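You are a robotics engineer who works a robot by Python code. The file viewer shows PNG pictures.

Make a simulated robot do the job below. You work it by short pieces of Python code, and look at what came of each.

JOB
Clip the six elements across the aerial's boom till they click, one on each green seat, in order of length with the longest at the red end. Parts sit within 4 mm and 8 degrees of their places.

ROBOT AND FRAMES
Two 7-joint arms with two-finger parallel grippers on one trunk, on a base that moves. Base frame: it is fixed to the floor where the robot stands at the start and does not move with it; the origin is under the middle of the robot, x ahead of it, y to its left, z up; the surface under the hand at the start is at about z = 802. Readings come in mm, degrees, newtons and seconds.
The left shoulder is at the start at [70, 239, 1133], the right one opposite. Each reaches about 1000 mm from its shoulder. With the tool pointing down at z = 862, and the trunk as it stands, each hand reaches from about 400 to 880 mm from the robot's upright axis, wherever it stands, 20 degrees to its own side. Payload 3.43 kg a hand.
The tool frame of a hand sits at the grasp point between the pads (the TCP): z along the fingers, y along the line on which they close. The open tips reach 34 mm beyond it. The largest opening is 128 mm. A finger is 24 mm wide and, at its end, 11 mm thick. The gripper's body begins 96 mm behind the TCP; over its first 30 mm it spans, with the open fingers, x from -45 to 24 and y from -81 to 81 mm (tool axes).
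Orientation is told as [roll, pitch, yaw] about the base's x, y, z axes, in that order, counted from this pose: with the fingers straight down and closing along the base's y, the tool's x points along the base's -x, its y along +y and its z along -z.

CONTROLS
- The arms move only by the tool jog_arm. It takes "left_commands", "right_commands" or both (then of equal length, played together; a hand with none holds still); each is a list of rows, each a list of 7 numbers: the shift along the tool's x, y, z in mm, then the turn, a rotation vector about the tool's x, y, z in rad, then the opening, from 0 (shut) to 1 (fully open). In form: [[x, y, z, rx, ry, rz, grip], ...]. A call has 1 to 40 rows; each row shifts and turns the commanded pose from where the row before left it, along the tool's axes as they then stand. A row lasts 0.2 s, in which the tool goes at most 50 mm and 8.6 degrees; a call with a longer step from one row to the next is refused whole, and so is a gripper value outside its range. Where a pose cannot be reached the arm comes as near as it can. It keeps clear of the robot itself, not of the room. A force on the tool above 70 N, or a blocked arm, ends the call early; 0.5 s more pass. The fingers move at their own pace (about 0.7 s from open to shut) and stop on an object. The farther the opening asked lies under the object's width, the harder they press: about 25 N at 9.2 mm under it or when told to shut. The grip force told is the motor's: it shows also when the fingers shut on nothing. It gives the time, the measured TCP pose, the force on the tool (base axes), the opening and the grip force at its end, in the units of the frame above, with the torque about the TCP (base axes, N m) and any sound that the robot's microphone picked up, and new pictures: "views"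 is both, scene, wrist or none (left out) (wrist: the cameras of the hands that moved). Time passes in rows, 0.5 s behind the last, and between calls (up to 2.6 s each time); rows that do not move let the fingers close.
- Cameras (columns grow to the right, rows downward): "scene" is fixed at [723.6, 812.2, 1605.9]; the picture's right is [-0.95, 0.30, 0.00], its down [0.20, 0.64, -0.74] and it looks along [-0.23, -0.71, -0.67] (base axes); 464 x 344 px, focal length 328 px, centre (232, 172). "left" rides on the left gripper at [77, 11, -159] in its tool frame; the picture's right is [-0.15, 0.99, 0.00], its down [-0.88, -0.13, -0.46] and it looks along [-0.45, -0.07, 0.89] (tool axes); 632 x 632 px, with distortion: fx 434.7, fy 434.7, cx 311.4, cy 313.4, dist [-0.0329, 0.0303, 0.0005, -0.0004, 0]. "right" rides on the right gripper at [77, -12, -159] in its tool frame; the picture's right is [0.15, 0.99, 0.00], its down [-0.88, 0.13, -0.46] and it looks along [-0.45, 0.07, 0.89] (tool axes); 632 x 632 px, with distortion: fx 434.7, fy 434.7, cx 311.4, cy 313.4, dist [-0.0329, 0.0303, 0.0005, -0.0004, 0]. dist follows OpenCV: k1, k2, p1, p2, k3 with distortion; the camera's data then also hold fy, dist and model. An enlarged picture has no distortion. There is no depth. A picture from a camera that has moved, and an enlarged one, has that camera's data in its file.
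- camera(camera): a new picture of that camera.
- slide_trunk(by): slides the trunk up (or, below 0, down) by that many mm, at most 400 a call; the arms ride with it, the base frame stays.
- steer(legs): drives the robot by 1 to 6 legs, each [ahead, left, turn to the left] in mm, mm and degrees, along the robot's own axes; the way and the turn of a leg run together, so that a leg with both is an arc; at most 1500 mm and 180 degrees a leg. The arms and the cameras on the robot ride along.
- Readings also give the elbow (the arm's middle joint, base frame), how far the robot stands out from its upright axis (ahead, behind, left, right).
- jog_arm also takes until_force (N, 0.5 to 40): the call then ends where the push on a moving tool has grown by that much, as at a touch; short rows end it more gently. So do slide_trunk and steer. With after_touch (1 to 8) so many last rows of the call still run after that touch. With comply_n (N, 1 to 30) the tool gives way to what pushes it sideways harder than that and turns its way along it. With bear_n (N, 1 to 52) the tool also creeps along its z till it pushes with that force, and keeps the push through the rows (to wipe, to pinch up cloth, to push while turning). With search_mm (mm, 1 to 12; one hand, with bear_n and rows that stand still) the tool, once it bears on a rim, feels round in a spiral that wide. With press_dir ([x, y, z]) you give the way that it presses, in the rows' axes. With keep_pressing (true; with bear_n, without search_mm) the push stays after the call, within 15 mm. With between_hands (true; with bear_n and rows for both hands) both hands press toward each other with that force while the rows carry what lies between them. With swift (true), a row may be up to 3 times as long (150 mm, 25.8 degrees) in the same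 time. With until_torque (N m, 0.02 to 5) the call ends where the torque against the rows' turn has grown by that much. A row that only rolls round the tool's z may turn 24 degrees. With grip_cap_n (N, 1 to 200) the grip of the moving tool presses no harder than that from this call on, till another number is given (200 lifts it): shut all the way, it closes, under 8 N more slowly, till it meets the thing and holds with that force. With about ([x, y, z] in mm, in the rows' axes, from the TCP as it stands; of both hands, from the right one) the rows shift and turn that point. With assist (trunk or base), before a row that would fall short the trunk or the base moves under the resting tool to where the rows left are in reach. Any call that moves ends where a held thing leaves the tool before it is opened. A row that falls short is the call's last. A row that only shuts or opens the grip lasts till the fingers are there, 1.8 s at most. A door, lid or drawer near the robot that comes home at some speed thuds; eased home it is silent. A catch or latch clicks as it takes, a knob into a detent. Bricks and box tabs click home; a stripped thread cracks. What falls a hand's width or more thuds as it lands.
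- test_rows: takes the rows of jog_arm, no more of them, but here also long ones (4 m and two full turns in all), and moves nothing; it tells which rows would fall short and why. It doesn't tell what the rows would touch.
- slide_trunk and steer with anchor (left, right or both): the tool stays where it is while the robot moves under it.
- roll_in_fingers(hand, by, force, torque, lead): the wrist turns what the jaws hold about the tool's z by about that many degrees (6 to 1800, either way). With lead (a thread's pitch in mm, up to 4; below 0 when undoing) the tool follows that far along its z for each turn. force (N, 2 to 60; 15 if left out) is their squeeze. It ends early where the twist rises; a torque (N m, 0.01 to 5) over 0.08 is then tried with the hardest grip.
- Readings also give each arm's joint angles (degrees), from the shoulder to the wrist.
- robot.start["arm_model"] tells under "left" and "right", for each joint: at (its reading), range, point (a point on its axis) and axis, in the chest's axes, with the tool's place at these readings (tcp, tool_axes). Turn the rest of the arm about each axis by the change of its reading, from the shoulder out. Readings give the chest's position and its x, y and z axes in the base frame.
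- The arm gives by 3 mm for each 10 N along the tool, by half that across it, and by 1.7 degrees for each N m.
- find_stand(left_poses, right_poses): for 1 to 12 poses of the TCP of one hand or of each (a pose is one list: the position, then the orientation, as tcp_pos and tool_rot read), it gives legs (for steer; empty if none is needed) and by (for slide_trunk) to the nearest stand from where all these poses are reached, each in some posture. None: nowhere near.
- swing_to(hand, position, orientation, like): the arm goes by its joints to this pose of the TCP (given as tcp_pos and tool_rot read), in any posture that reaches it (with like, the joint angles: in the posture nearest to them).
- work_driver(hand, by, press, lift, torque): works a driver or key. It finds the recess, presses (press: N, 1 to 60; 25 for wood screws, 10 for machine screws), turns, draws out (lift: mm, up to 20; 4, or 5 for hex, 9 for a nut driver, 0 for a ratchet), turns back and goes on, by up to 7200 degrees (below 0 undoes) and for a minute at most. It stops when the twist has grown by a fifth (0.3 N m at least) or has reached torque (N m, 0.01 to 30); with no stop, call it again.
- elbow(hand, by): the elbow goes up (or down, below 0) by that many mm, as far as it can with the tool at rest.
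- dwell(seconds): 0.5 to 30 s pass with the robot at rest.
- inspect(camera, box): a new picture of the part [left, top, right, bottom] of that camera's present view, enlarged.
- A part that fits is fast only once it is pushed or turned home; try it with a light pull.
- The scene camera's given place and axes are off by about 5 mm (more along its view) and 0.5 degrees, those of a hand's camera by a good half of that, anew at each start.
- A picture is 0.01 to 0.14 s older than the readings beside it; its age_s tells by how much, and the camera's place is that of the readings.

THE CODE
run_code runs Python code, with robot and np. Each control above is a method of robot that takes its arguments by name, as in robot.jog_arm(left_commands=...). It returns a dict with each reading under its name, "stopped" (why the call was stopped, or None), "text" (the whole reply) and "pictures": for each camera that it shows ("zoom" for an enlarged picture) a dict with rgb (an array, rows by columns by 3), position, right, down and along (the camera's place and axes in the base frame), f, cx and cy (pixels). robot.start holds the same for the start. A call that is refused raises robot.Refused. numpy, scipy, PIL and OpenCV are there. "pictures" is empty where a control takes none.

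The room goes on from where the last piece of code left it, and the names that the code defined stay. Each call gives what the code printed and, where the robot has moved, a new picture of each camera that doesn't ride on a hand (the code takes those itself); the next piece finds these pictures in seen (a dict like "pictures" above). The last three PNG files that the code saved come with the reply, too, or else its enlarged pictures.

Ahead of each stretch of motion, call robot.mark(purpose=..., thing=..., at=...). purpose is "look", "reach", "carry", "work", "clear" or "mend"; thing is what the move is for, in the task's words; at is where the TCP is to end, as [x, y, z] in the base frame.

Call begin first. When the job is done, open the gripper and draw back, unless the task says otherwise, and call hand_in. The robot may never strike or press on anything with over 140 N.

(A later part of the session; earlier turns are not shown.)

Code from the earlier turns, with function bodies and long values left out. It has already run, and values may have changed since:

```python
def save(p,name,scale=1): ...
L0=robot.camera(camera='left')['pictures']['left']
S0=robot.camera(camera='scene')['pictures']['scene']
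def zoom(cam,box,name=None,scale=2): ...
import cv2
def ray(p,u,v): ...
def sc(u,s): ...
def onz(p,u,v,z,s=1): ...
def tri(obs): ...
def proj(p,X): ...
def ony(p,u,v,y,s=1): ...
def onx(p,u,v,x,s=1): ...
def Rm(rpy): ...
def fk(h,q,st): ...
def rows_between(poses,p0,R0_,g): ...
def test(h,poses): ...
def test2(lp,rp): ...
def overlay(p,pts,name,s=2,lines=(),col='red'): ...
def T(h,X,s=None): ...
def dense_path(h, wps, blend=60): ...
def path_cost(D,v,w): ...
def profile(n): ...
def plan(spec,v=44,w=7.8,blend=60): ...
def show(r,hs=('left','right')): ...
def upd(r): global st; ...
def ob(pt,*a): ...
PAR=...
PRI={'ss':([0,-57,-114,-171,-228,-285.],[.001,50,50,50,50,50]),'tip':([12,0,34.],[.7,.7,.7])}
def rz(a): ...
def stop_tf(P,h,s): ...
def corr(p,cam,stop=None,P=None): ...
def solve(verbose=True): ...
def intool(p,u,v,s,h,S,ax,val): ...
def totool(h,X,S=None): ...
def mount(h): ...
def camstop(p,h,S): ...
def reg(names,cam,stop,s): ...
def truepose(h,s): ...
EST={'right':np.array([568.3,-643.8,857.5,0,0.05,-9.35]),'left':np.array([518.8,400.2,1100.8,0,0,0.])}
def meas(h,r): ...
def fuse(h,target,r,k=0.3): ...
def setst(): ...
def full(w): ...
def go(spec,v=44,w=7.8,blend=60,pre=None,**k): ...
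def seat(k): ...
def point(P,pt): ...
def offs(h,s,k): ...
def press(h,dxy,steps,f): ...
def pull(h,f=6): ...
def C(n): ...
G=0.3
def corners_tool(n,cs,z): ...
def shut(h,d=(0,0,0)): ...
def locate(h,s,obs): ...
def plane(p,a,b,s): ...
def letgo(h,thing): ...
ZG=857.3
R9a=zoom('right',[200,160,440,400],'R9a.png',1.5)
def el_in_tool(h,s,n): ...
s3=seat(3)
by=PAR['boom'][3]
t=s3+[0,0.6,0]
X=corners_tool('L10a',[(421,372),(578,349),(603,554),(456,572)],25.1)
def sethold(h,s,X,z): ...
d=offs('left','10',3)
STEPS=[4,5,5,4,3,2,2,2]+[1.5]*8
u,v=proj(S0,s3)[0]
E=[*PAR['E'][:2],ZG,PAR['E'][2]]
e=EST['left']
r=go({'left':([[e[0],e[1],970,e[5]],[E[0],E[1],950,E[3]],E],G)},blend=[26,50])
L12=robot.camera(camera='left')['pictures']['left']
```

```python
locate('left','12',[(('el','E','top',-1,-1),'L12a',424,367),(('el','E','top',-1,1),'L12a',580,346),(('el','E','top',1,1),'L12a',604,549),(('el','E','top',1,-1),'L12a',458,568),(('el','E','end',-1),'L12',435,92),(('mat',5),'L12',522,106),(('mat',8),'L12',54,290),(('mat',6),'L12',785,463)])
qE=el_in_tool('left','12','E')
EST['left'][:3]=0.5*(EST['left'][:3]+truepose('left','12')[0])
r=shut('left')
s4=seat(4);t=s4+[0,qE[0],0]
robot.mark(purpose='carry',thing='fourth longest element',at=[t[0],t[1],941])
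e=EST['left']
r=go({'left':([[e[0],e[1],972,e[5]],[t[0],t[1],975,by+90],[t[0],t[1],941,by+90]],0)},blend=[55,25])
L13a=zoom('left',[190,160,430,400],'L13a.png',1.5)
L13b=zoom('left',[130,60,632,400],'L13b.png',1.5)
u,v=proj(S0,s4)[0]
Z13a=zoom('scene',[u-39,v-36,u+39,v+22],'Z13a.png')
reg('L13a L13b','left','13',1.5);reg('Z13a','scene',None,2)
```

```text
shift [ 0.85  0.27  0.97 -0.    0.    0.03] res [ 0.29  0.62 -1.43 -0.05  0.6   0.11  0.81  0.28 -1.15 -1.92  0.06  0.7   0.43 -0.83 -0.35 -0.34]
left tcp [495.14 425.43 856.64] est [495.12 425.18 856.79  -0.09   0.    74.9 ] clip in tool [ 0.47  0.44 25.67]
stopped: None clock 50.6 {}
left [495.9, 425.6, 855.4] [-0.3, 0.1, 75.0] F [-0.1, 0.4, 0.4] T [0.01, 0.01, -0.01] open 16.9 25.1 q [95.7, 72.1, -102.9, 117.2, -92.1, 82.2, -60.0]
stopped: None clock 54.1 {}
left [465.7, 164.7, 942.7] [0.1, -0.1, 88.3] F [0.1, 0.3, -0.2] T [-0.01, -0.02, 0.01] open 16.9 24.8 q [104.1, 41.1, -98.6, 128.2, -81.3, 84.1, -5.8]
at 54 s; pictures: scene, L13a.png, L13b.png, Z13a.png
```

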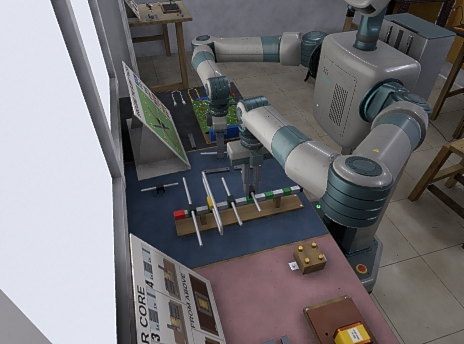

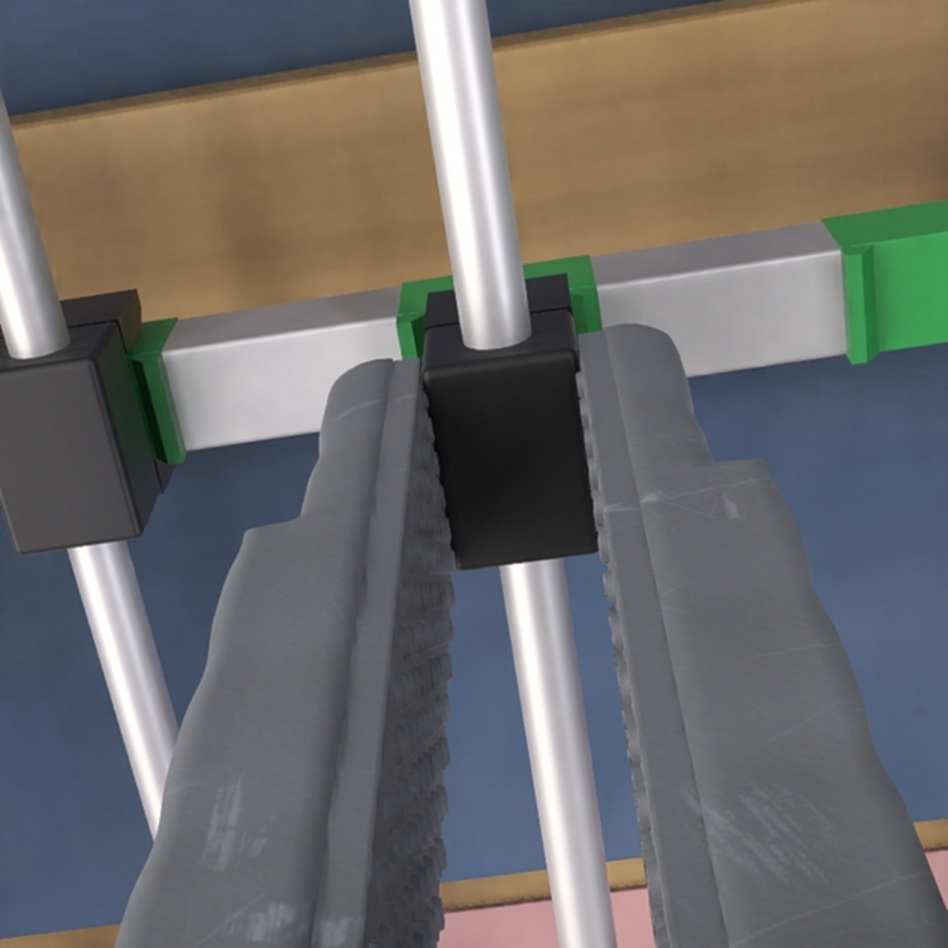

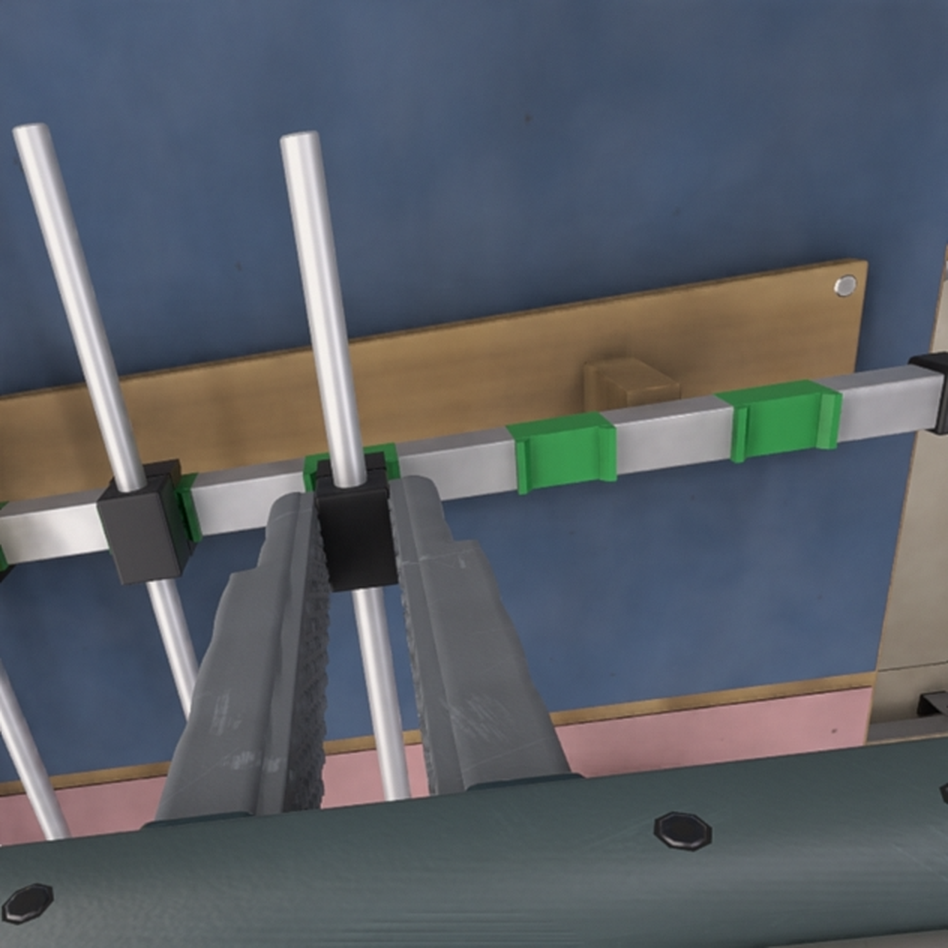

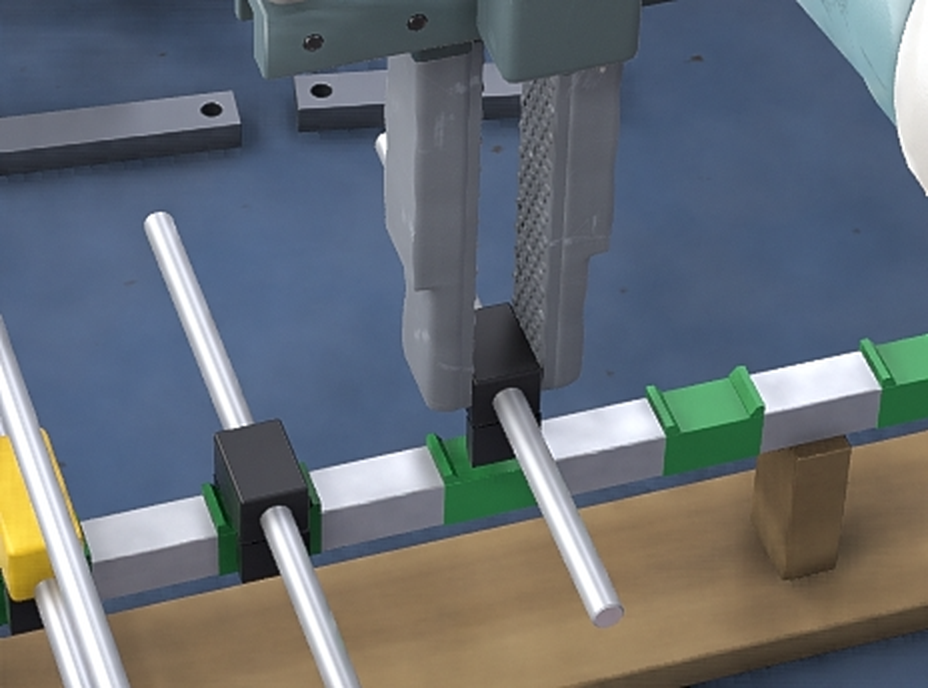

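```python
locate('left','13',[(('seat',5,1,-1),'L13a',843,255),(('seat',5,1,1),'L13a',851,365),(('seat',5,-1,-1),'L13b',615,428),(('seat',5,-1,1),'L13b',617,480),(('seat',6,1,-1),'L13b',738,411),(('seat',6,1,1),'L13b',734,463),(('seat',6,-1,-1),'L13b',841,394),(('seat',6,-1,1),'L13b',836,447),(('seat',3,-1,1),'L13a',180,463)])
X=corners_tool('L13a',[(422,370),(578,347),(603,552),(456,571)],25.6)
sethold('left','13',X,25.6)
d=offs('left','13',4)
assert np.abs(d[:2]).max()<2.5
robot.mark(purpose='work',thing='fourth longest element',at=[s4[0],s4[1],917])
r=press('left',d[:2],STEPS,22)
if r.get('heard'): r=pull('left')
u,v=proj(S0,s4)[0]
Z14a=zoom('scene',[u-30,v-24,u+30,v+20],'Z14a.png')
Z14b=zoom('scene',[115,105,235,194],'Z14b.png');reg('Z14b','scene',None,2)
save({'rgb':L0['rgb'][200:440,0:260]},'L0c.png',4)
```

```text
shift [-0.56 -0.43  0.67 -0.01  0.04 -0.03] res [ 0.65  1.43 -0.94 -0.81  0.02  0.18 -1.83  0.36  0.75 -1.52  1.22 -0.26  0.91 -0.12 -0.74  1.06  0.04 -0.46]
[[ 13.06  -8.6   25.6 ]
 [ 13.1    9.21  25.6 ]
 [-12.67   8.97  25.6 ]
 [-12.53  -8.78  25.6 ]] centre [ 0.24  0.2  25.6 ]
tcp [464.19 164.98 941.76] clip top [463.88 164.72 916.16] feet [463.76 164.69 886.16] seat [464.84 164.75 879.83] seat-feet [ 1.08  0.06 -6.33]
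stopped: stopped in row 14 (left hand): the force on the tool changed by as much as was asked; the commanded pose now lies on the row's line, as far along as the tool got clock 57.3 {'heard': 'snap'}
left [465.4, 165.2, 916.4] [0.0, -0.1, 88.2] F [-0.5, -1.0, 0.5] T [0.01, -0.08, 0.0] open 16.9 25.1 q [101.9, 41.0, -100.4, 128.6, -84.8, 82.4, -5.3]
['heard: snap', "stopped in row 14 (left hand): the force on the tool changed by as much as was asked; the commanded pose now lies on the row's line, as far along as the tool got"]
stopped: stopped in row 3 (left hand): the force on the tool changed by as much as was asked; the commanded pose now lies on the row's line, as far along as the tool got clock 58.5 {'heard': 'pop'}
left [466.1, 166.3, 919.3] [0.1, -0.1, 88.3] F [0.6, -1.4, 2.1] T [-0.04, -0.06, 0.01] open 16.9 25.1 q [101.8, 41.0, -100.3, 128.6, -84.7, 82.5, -5.3]
at 59 s; pictures: scene, Z14a.png, Z14b.png, L0c.png
```

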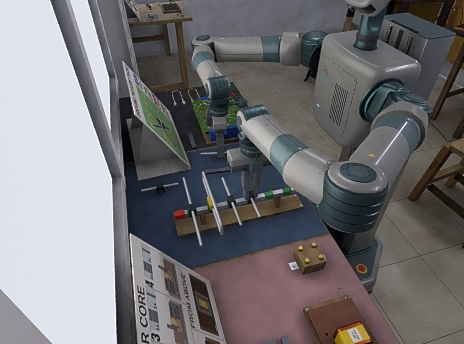

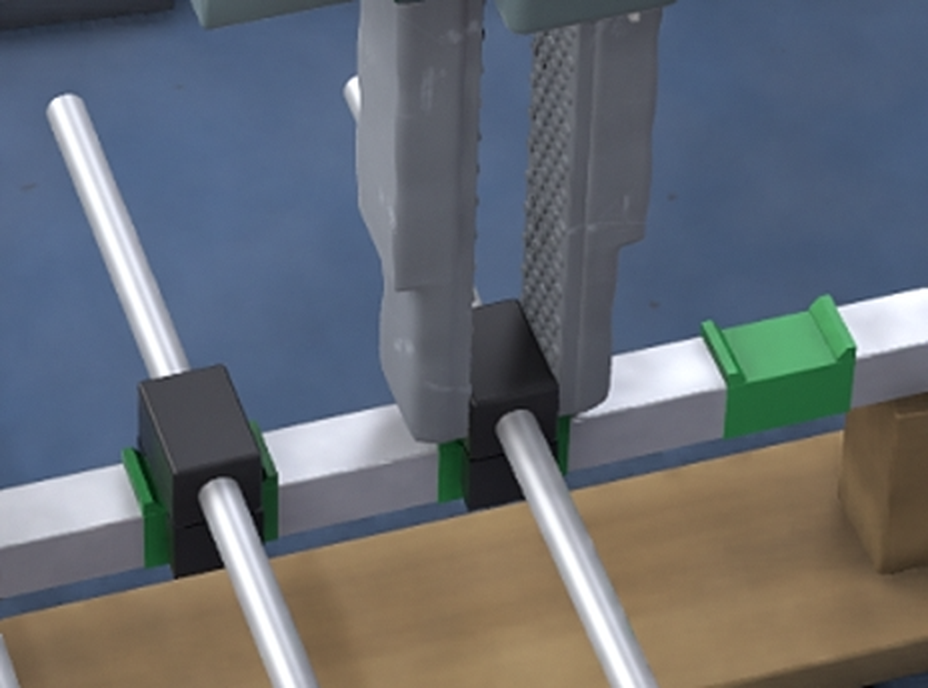

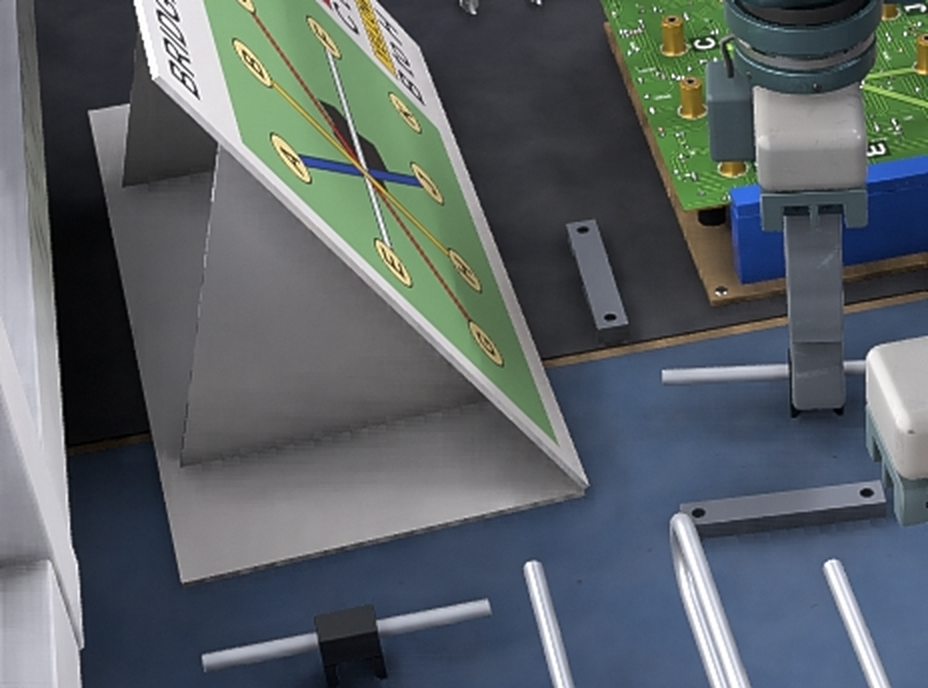

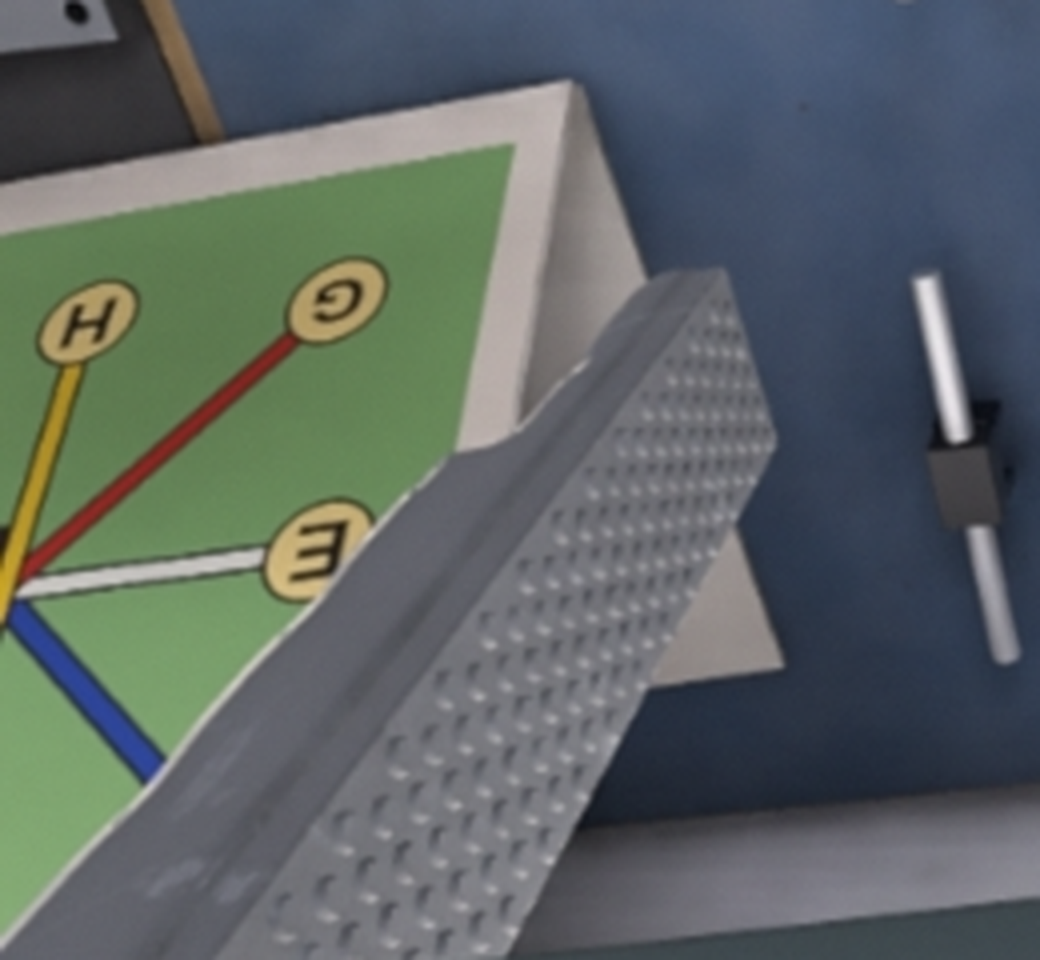

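```python
L14a=zoom('left',[190,160,430,400],'L14a.png',1.5)
EST['left']=np.array([465.3,165.4,919.0,0.05,-0.05,88.35])
robot.mark(purpose='mend',thing='fourth longest element',at=[465.2,165.1,938])
r=go({'left':([[465.2,165.1,938,by+90]],0)},v=10)
L15a=zoom('left',[190,160,430,400],'L15a.png',1.5)
L15b=zoom('left',[130,60,632,400],'L15b.png',1.5)
reg('L15a L15b','left','15',1.5)
```

```text
stopped: None clock 59.4 {}
left [465.0, 163.5, 935.2] [0.1, -0.1, 88.3] F [-0.1, 0.6, 0.2] T [0.02, 0.02, 0.01] open 16.9 24.9 q [103.4, 41.0, -98.9, 128.3, -82.2, 83.8, -5.6]
at 59 s; pictures: scene, L14a.png, L15a.png, L15b.png
```

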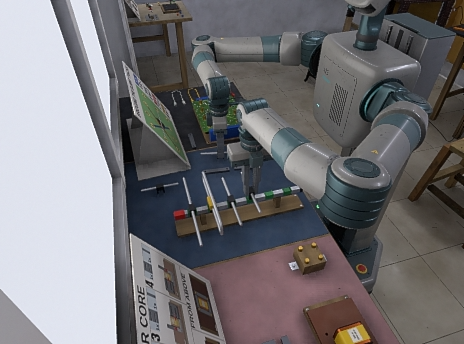

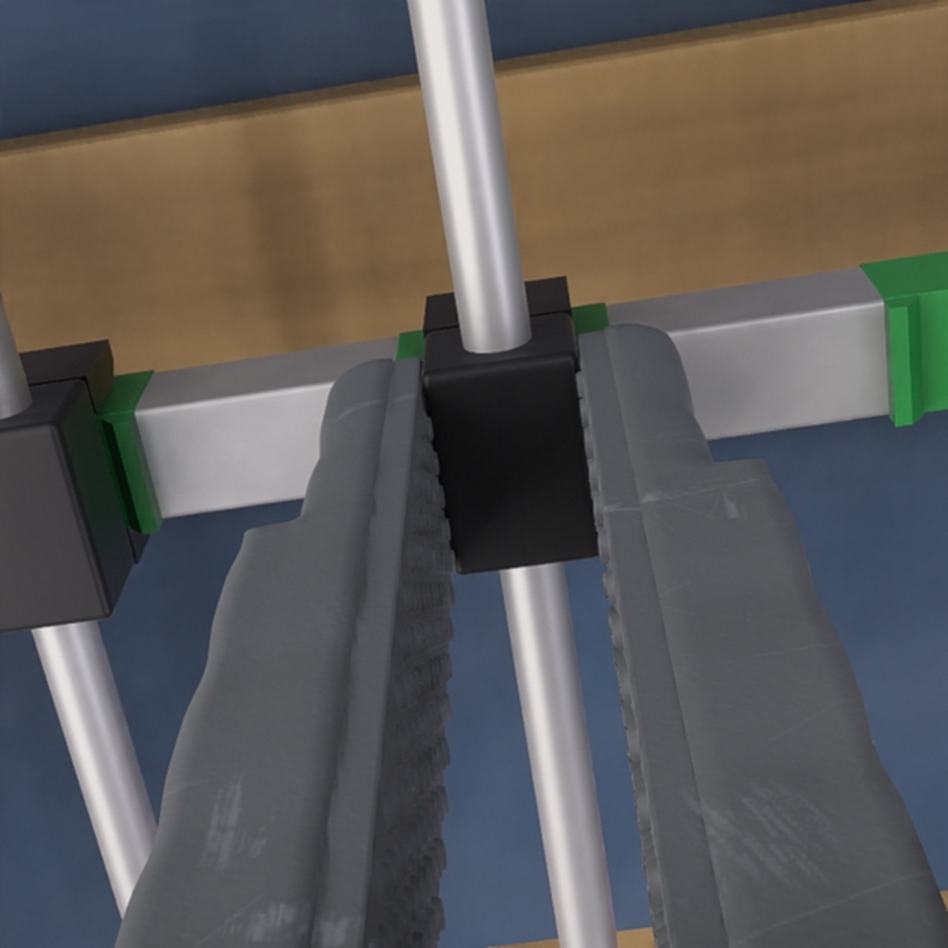

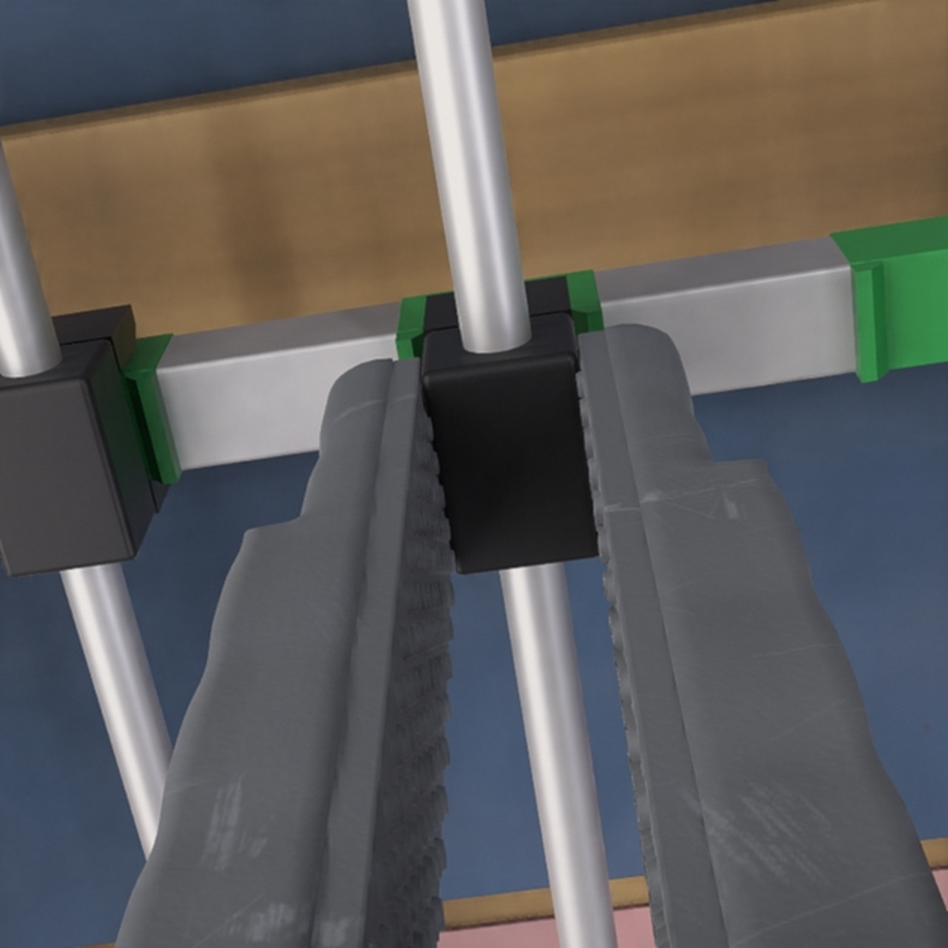

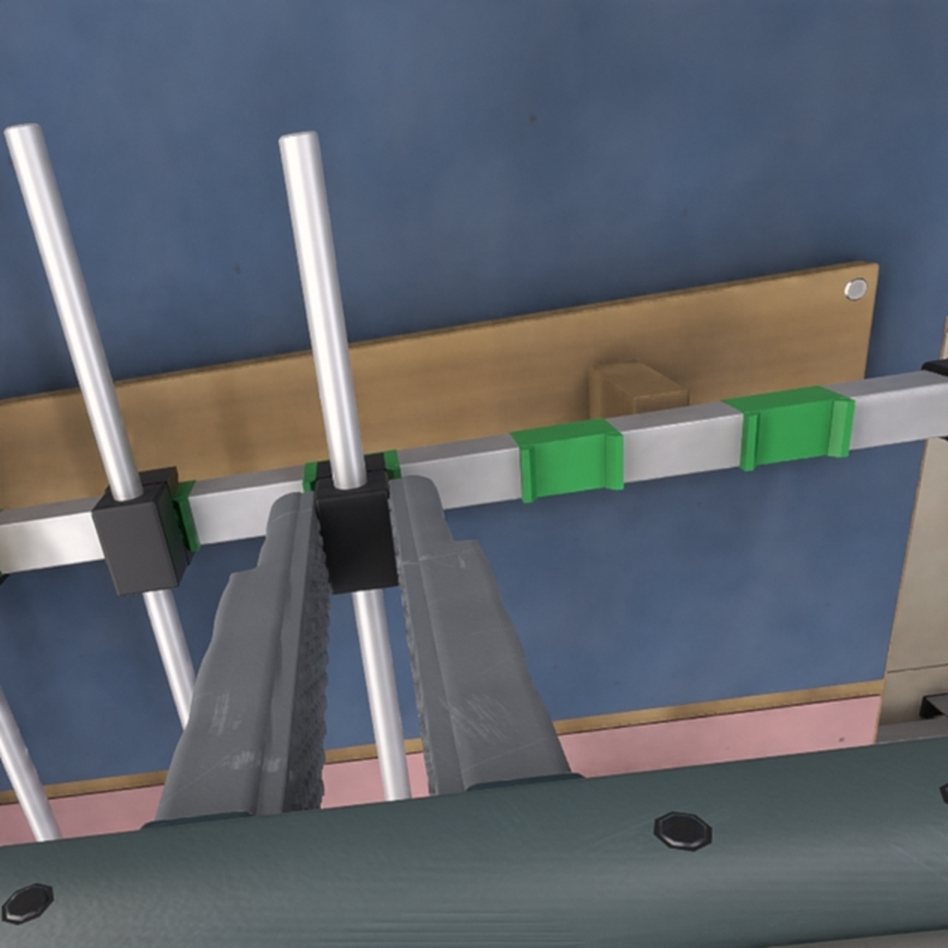

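```python
locate('left','15',[(('seat',5,1,-1),'L15a',855,271),(('seat',5,1,1),'L15a',862,383),(('seat',5,-1,-1),'L15b',622,436),(('seat',5,-1,1),'L15b',624,489),(('seat',6,1,-1),'L15b',749,418),(('seat',6,1,1),'L15b',744,471),(('seat',6,-1,-1),'L15b',855,402),(('seat',6,-1,1),'L15b',848,456),(('seat',3,-1,1),'L15a',175,483)])
X=corners_tool('L15a',[(422,374),(578,351),(603,556),(456,575)],24.8)
sethold('left','15',X,24.8)
d=offs('left','15',4)
assert np.abs(d[:2]).max()<2.5
robot.mark(purpose='mend',thing='fourth longest element',at=[s4[0],s4[1],917])
r=press('left',d[:2],[3,4,4,3,2,2,2]+[1.5]*9,24)
if r.get('heard'): r=pull('left')
L16a=zoom('left',[190,160,430,400],'L16a.png',1.5)
```

```text
shift [-0.25 -0.    1.5  -0.    0.04  0.05] res [-0.4   2.05 -1.16 -0.18  0.7  -0.18 -1.38 -0.    0.58 -1.23  1.64  0.07  0.44 -1.13  0.22  0.13  0.49 -0.33]
[[ 12.87  -8.61  24.8 ]
 [ 12.91   9.15  24.8 ]
 [-12.81   8.9   24.8 ]
 [-12.68  -8.8   24.8 ]] centre [ 0.07  0.16 24.8 ]
tcp [464.35 164.46 935.68] clip top [464.1  164.36 910.88] feet [464.   164.33 880.88] seat [464.84 164.75 879.83] seat-feet [ 0.84  0.42 -1.05]
stopped: stopped in row 16 (left hand): the force on the tool changed by as much as was asked; the commanded pose now lies on the row's line, as far along as the tool got clock 63.3 {'heard': 'snap'}
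left [466.3, 164.5, 914.4] [0.1, -0.1, 88.3] F [-2.7, 0.9, 2.2] T [-0.03, -0.03, 0.0] open 17.2 24.8 q [100.9, 41.0, -99.7, 128.5, -85.2, 82.9, -5.2]
['heard: snap', "stopped in row 16 (left hand): the force on the tool changed by as much as was asked; the commanded pose now lies on the row's line, as far along as the tool got"]
stopped: stopped in row 3 (left hand): the force on the tool changed by as much as was asked; the commanded pose now lies on the row's line, as far along as the tool got clock 64.7 {'heard': 'pop'}
left [466.1, 165.1, 914.6] [0.0, -0.1, 88.3] F [0.9, -0.6, 1.6] T [-0.02, 0.0, -0.04] open 16.9 25.0 q [100.9, 41.1, -99.6, 128.6, -85.2, 83.0, -5.2]
at 65 s; pictures: scene, L16a.png
```

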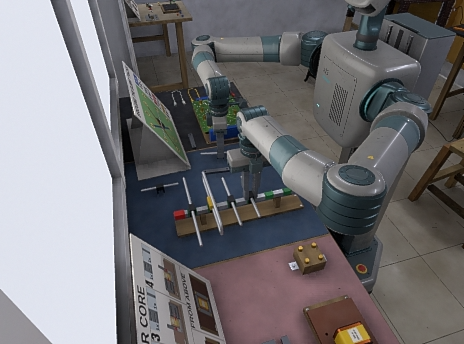

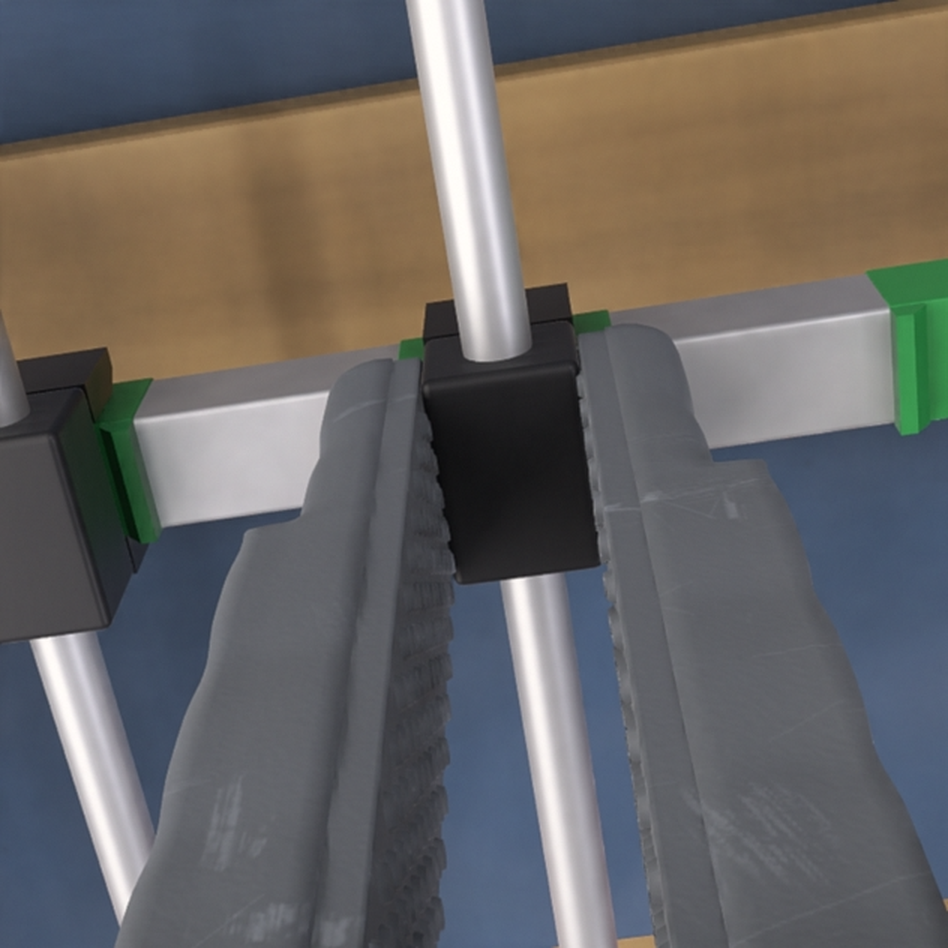

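```python
reg('L16a','left','16',1.5)
robot.mark(purpose='mend',thing='fourth longest element',at=[s4[0],s4[1],943])
EST['left']=np.array([465.2,164.9,914.6,0.05,-0.05,88.35])
r=upd(robot.jog_arm(left_commands=[[0,0,0,0,0,0,0.2],[0,0,-4,0,0,0,0.2],[0,0,0,0,0,0,0.2],[0,0,0,0,0,0,0]]));show(r,['left'])
assert 14<r['left_opening']<20
fuse('left',EST['left']+[0,0,4,0,0,0],r,0.2);setst()
L17a=zoom('left',[190,160,430,400],'L17a.png',1.5)
if not r.get('heard'):
    e=EST['left']
    r=go({'left':([[e[0],e[1],944,by+90]],0)},v=10)
    L18a=zoom('left',[190,160,430,400],'L18a.png',1.5)
    L18b=zoom('left',[130,60,632,400],'L18b.png',1.5)
    reg('L18a L18b','left','18',1.5)
```

```text
stopped: None clock 66.4 {}
left [466.7, 165.1, 918.4] [0.2, -0.1, 88.3] F [-1.3, -0.2, -0.9] T [-0.01, 0.03, -0.04] open 16.9 25.2 q [101.2, 41.1, -99.3, 128.4, -84.7, 83.3, -5.5]
stopped: None clock 67.7 {}
left [465.4, 165.6, 944.4] [-0.3, 0.1, 88.7] F [0.5, -0.5, -1.0] T [-0.03, 0.01, -0.02] open 16.9 25.1 q [103.4, 41.4, -97.4, 128.3, -81.6, 84.8, -5.4]
at 68 s; pictures: scene, L17a.png, L18a.png, L18b.png
```

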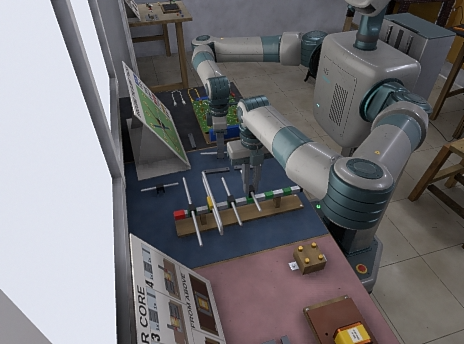

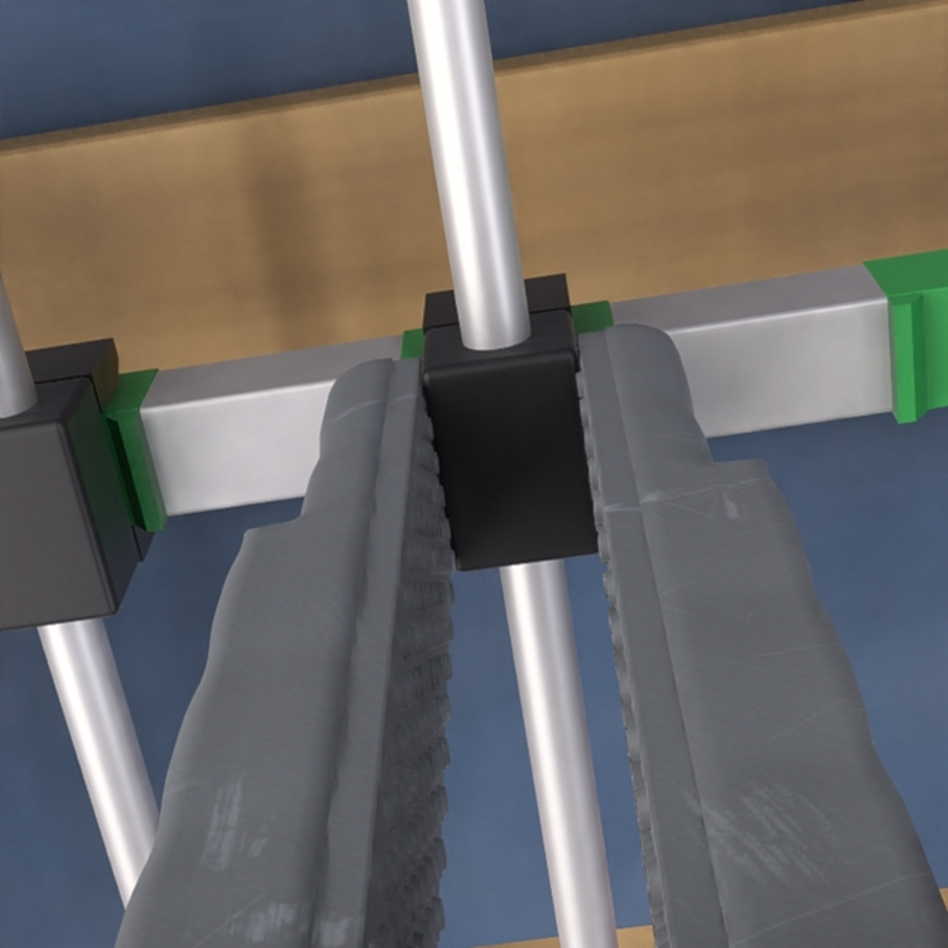

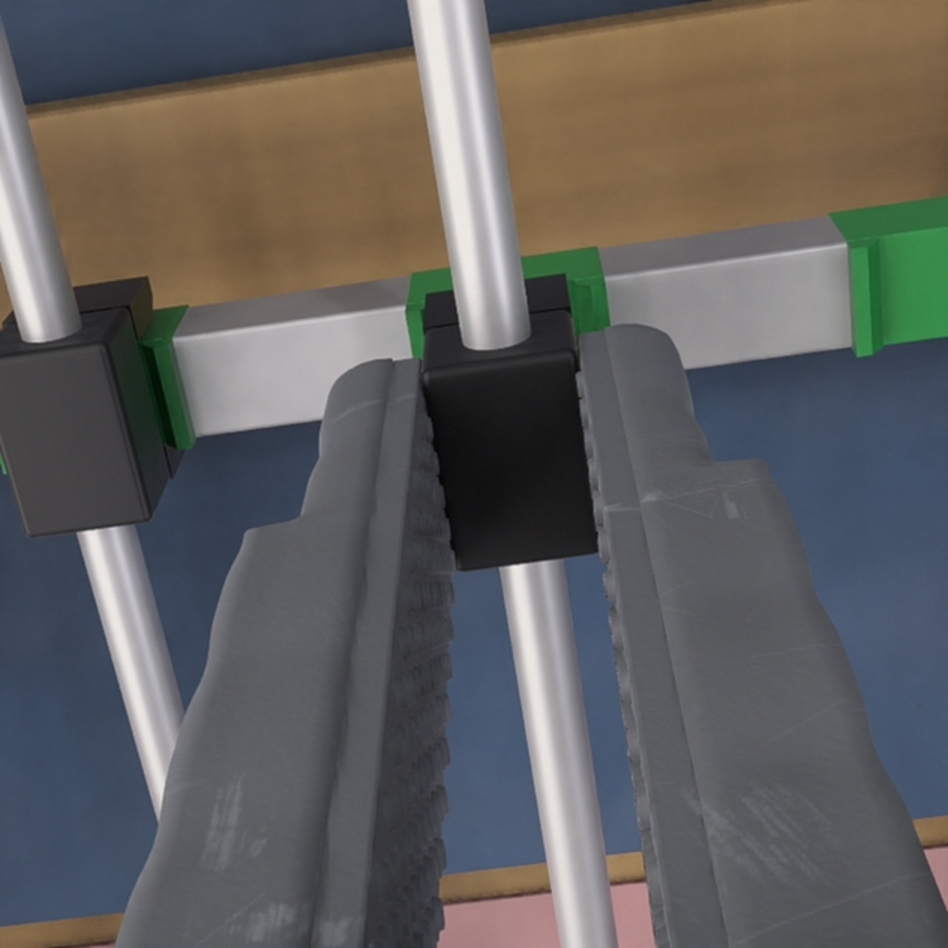

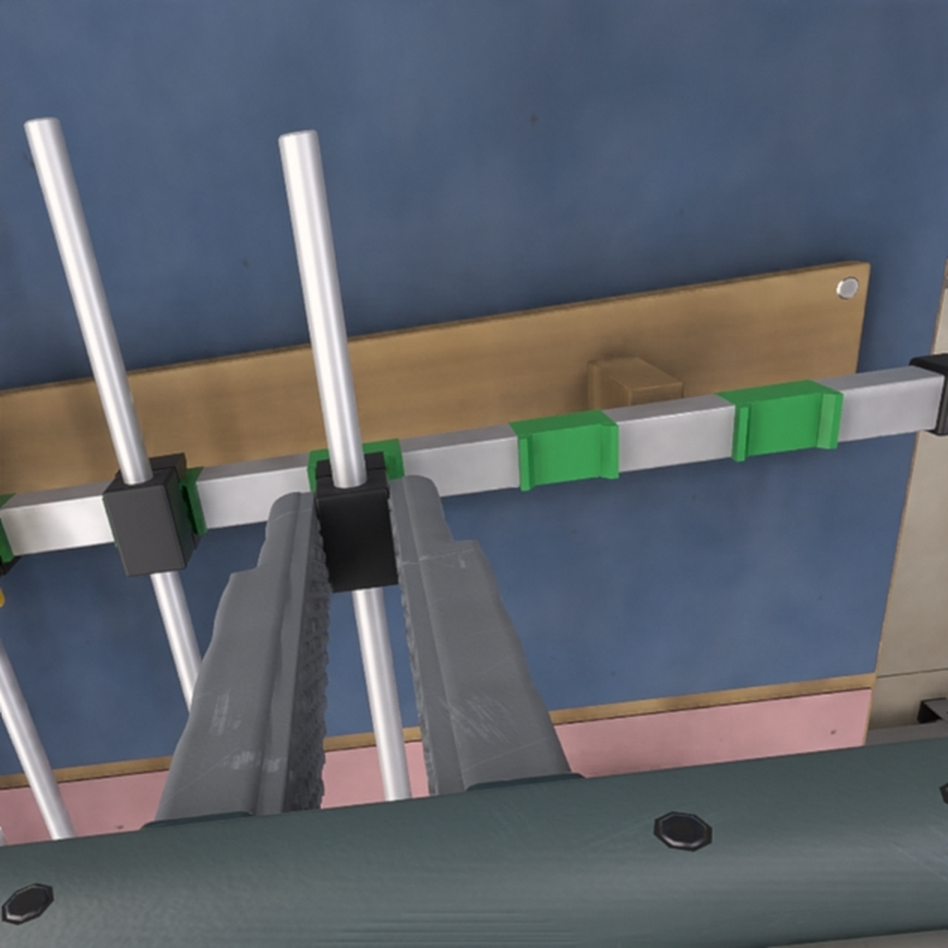

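```python
locate('left','18',[(('seat',5,1,-1),'L18a',849,248),(('seat',5,1,1),'L18a',856,357),(('seat',5,-1,-1),'L18b',617,425),(('seat',5,-1,1),'L18b',619,477),(('seat',6,1,-1),'L18b',740,409),(('seat',6,1,1),'L18b',735,461),(('seat',6,-1,-1),'L18b',842,394),(('seat',6,-1,1),'L18b',836,446),(('seat',3,-1,1),'L18a',190,447)])
X=corners_tool('L18a',[(422,371),(578,348),(603,553),(456,572)],25.4)
sethold('left','18',X,25.4)
d=offs('left','18',4)
assert np.abs(d[:2]).max()<2.5
robot.mark(purpose='mend',thing='fourth longest element',at=[s4[0],s4[1],917])
r=press('left',d[:2],[5,5,5,5,3,2,2,2]+[1.2]*10,20)
def pullstep(h,mm):
    r=upd(robot.jog_arm(**{h+'_commands':[[0,0,-mm,0,0,0,0]]+[[0,0,0,0,0,0,0]]*3}));show(r,[h]);print({k:v for k,v in r.items() if 'mean' in k});return r
if r.get('heard'): r=pullstep('left',1.8)
L19a=zoom('left',[190,160,430,400],'L19a.png',1.5)
```

```text
shift [0.09 0.67 1.95 0.   0.01 0.01] res [ 0.78  0.59 -0.85 -1.11  0.24  0.45 -2.05  0.38  0.14 -1.01  1.24 -0.04  0.65 -0.57 -0.33  1.28 -0.09  0.45]
[[ 13.02  -8.6   25.4 ]
 [ 13.06   9.2   25.4 ]
 [-12.71   8.95  25.4 ]
 [-12.57  -8.79  25.4 ]] centre [ 0.2   0.19 25.4 ]
tcp [465.04 165.67 944.48] clip top [464.89 165.38 919.08] feet [464.94 165.26 889.08] seat [464.84 164.75 879.83] seat-feet [-0.09 -0.51 -9.24]
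stopped: stopped in row 14 (left hand): the force on the tool changed by as much as was asked; the commanded pose now lies on the row's line, as far along as the tool got clock 71.1 {'heard': 'snap'}
left [465.4, 164.6, 917.1] [0.0, 0.1, 88.7] F [-2.8, 0.7, 2.9] T [0.07, 0.01, 0.04] open 16.9 24.6 q [100.4, 41.2, -98.5, 128.6, -85.2, 83.8, -4.8]
['heard: snap', "stopped in row 14 (left hand): the force on the tool changed by as much as was asked; the commanded pose now lies on the row's line, as far along as the tool got"]
stopped: None clock 72.0 {}
left [465.4, 164.5, 917.1] [0.0, 0.1, 88.7] F [-2.8, 1.2, -3.0] T [0.07, 0.05, 0.01] open 16.9 25.3 q [100.4, 41.2, -98.5, 128.7, -85.2, 83.8, -4.7]
{'left_mean force': [-1.99, 1.79, -2.48], 'right_mean force': [0.14, 0.27, 0.0]}
at 72 s; pictures: scene, L19a.png
```

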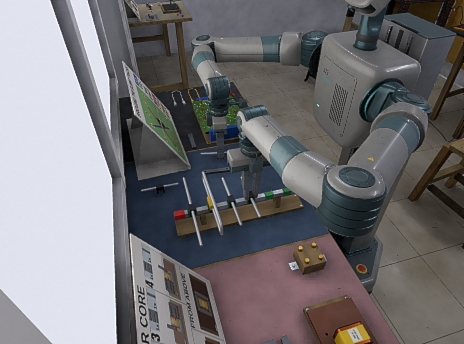

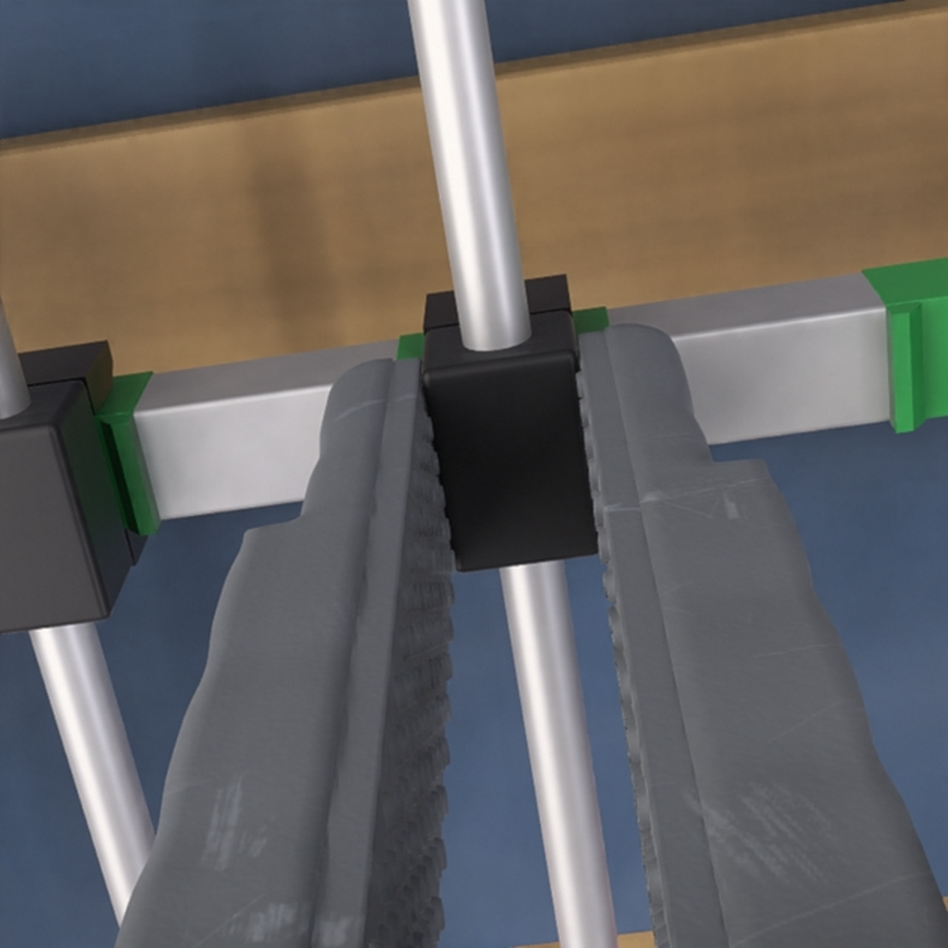

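```python
robot.mark(purpose='work',thing='fourth longest element',at=[s4[0],s4[1],917])
r=pullstep('left',1.0)
# sign edge near the shortest element
def u4(u,v): return (u/4.,v/4.+200)
print('sign corner',tri([(C('L0'),(571+.5)/4-.5,(80+.5)/4-.5+200,1),(C('Z14b'),589,486,2)]),'base rear',tri([(C('L0'),(785+.5)/4-.5,(665+.5)/4-.5+200,1),(C('Z14b'),183,582,2)]))
n1,c1=plane(C('Z14b'),(583,491),(155,82),2)
for u,v in[(575,90),(521,420)]:
    o,dd=ray(C('L0'),(u+.5)/4-.5,(v+.5)/4-.5+200);print('edge',o+dd*(c1-n1@o)/(n1@dd))
print('G,E,H',tri([(C('L0'),(338+.5)/4-.5,(300+.5)/4-.5+200,1),(C('Z14b'),486,342,2)]),tri([(C('L0'),(318+.5)/4-.5,(551+.5)/4-.5+200,1),(C('Z14b'),393,262,2)]),tri([(C('L0'),(88+.5)/4-.5,(323+.5)/4-.5+200,1),(C('Z14b'),465,269,2)]))
print('top',ony(C('Z14b'),155,82,-109,2))
```

```text
stopped: None clock 72.9 {}
left [465.4, 164.5, 917.1] [0.0, 0.1, 88.7] F [-1.6, 2.7, -6.2] T [0.08, -0.01, -0.03] open 16.9 25.1 q [100.4, 41.1, -98.5, 128.7, -85.2, 83.8, -4.6]
{'left_mean force': [-2.1, 2.08, -5.65], 'right_mean force': [0.23, -0.01, 0.11]}
sign corner (array([ 594.7, -108.4,  806.2]), [0.1, 0.1]) base rear (array([ 786.7, -102.6,  805. ]), [0.4, 0.4])
edge [ 598.01 -109.38  803.41]
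edge [ 651.98 -106.23  898.75]
G,E,H (array([ 627.8, -159.7,  863.5]), [0.3, 0.3]) (array([ 665. , -148. ,  927.2]), [0.0, 0.0]) (array([ 626. , -229.5,  857.3]), [0.1, 0.1])
top [ 747.08 -109.   1061.44]
at 73 s; pictures: scene
```

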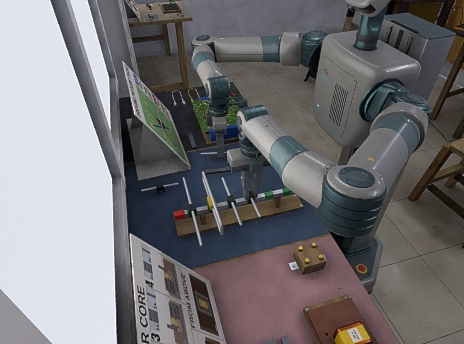

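```python
R19a=zoom('right',[200,160,440,400])
a=cv2.cvtColor(R9a['rgb'].astype(np.uint8),cv2.COLOR_RGB2GRAY)[170:400,215:365];b=cv2.cvtColor(R19a['rgb'].astype(np.uint8),cv2.COLOR_RGB2GRAY)
m=cv2.matchTemplate(b,a,cv2.TM_CCOEFF_NORMED);sh=np.array(cv2.minMaxLoc(m)[3])-[215,170];print('right picture shift px',sh,m.max())
assert np.abs(sh).max()<=6
robot.mark(purpose='clear',thing='fourth longest element',at=[s4[0],s4[1],919])
r=upd(robot.jog_arm(left_commands=[[0,0,0,0,0,0,G]],right_commands=[[0,0,0,0,0,0,0]]));show(r)
assert 14<r['right_opening']<20 and not r.get('heard')
EST['left']=np.array([465.0,164.7,919.0,0,0,88.6])
s5=seat(5);t=s5+[0,1.0,0]
robot.mark(purpose='carry',thing='fifth longest element',at=[t[0],t[1],942])
e=EST['right'];l=EST['left']
r=go({'left':([[l[0],l[1],975,l[5]],[500,380,965,l[5]],[520,520,955,l[5]]],G),'right':([[e[0],e[1],975,e[5]],[t[0],t[1],980,by-90],[t[0],t[1],942,by-90]],0)},blend=[45,25])
R20a=zoom('right',[200,160,440,400],'R20a.png',1.5)
R20b=zoom('right',[110,100,490,400],'R20b.png',1.5)
u,v=proj(S0,s5)[0]
Z20a=zoom('scene',[u-39,v-36,u+39,v+22],'Z20a.png')
reg('R20a R20b','right','20',1.5);reg('Z20a','scene',None,2)
```

```text
right picture shift px [-5 -2] 0.9946571
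stopped: None clock 74.3 {}
left [465.3, 163.1, 917.3] [-0.1, 0.1, 88.7] F [-0.4, -0.3, -0.2] T [0.03, 0.01, -0.01] open 38.0 0.0 q [100.3, 41.1, -98.5, 128.8, -85.2, 83.8, -4.5]
right [472.7, -137.4, 857.1] [0.0, 0.0, -13.7] F [0.0, 0.0, -0.9] T [0.04, 0.0, -0.01] open 16.6 25.0 q [82.7, 37.4, -87.3, 126.2, -96.0, 92.0, -77.8]
stopped: None clock 78.9 {}
left [522.3, 518.9, 955.7] [-0.1, 0.1, 88.7] F [0.8, 0.2, 0.0] T [0.0, -0.02, -0.03] open 38.0 0.1 q [103.8, 75.4, -97.1, 103.5, -85.3, 95.0, -63.2]
right [407.0, 168.5, 942.3] [0.2, -0.2, -91.8] F [0.4, 0.0, 1.0] T [0.0, 0.02, 0.02] open 16.6 25.0 q [97.2, -6.2, -89.1, 104.3, -83.3, 88.4, 22.1]
at 79 s; pictures: scene, R20a.png, R20b.png, Z20a.png
```

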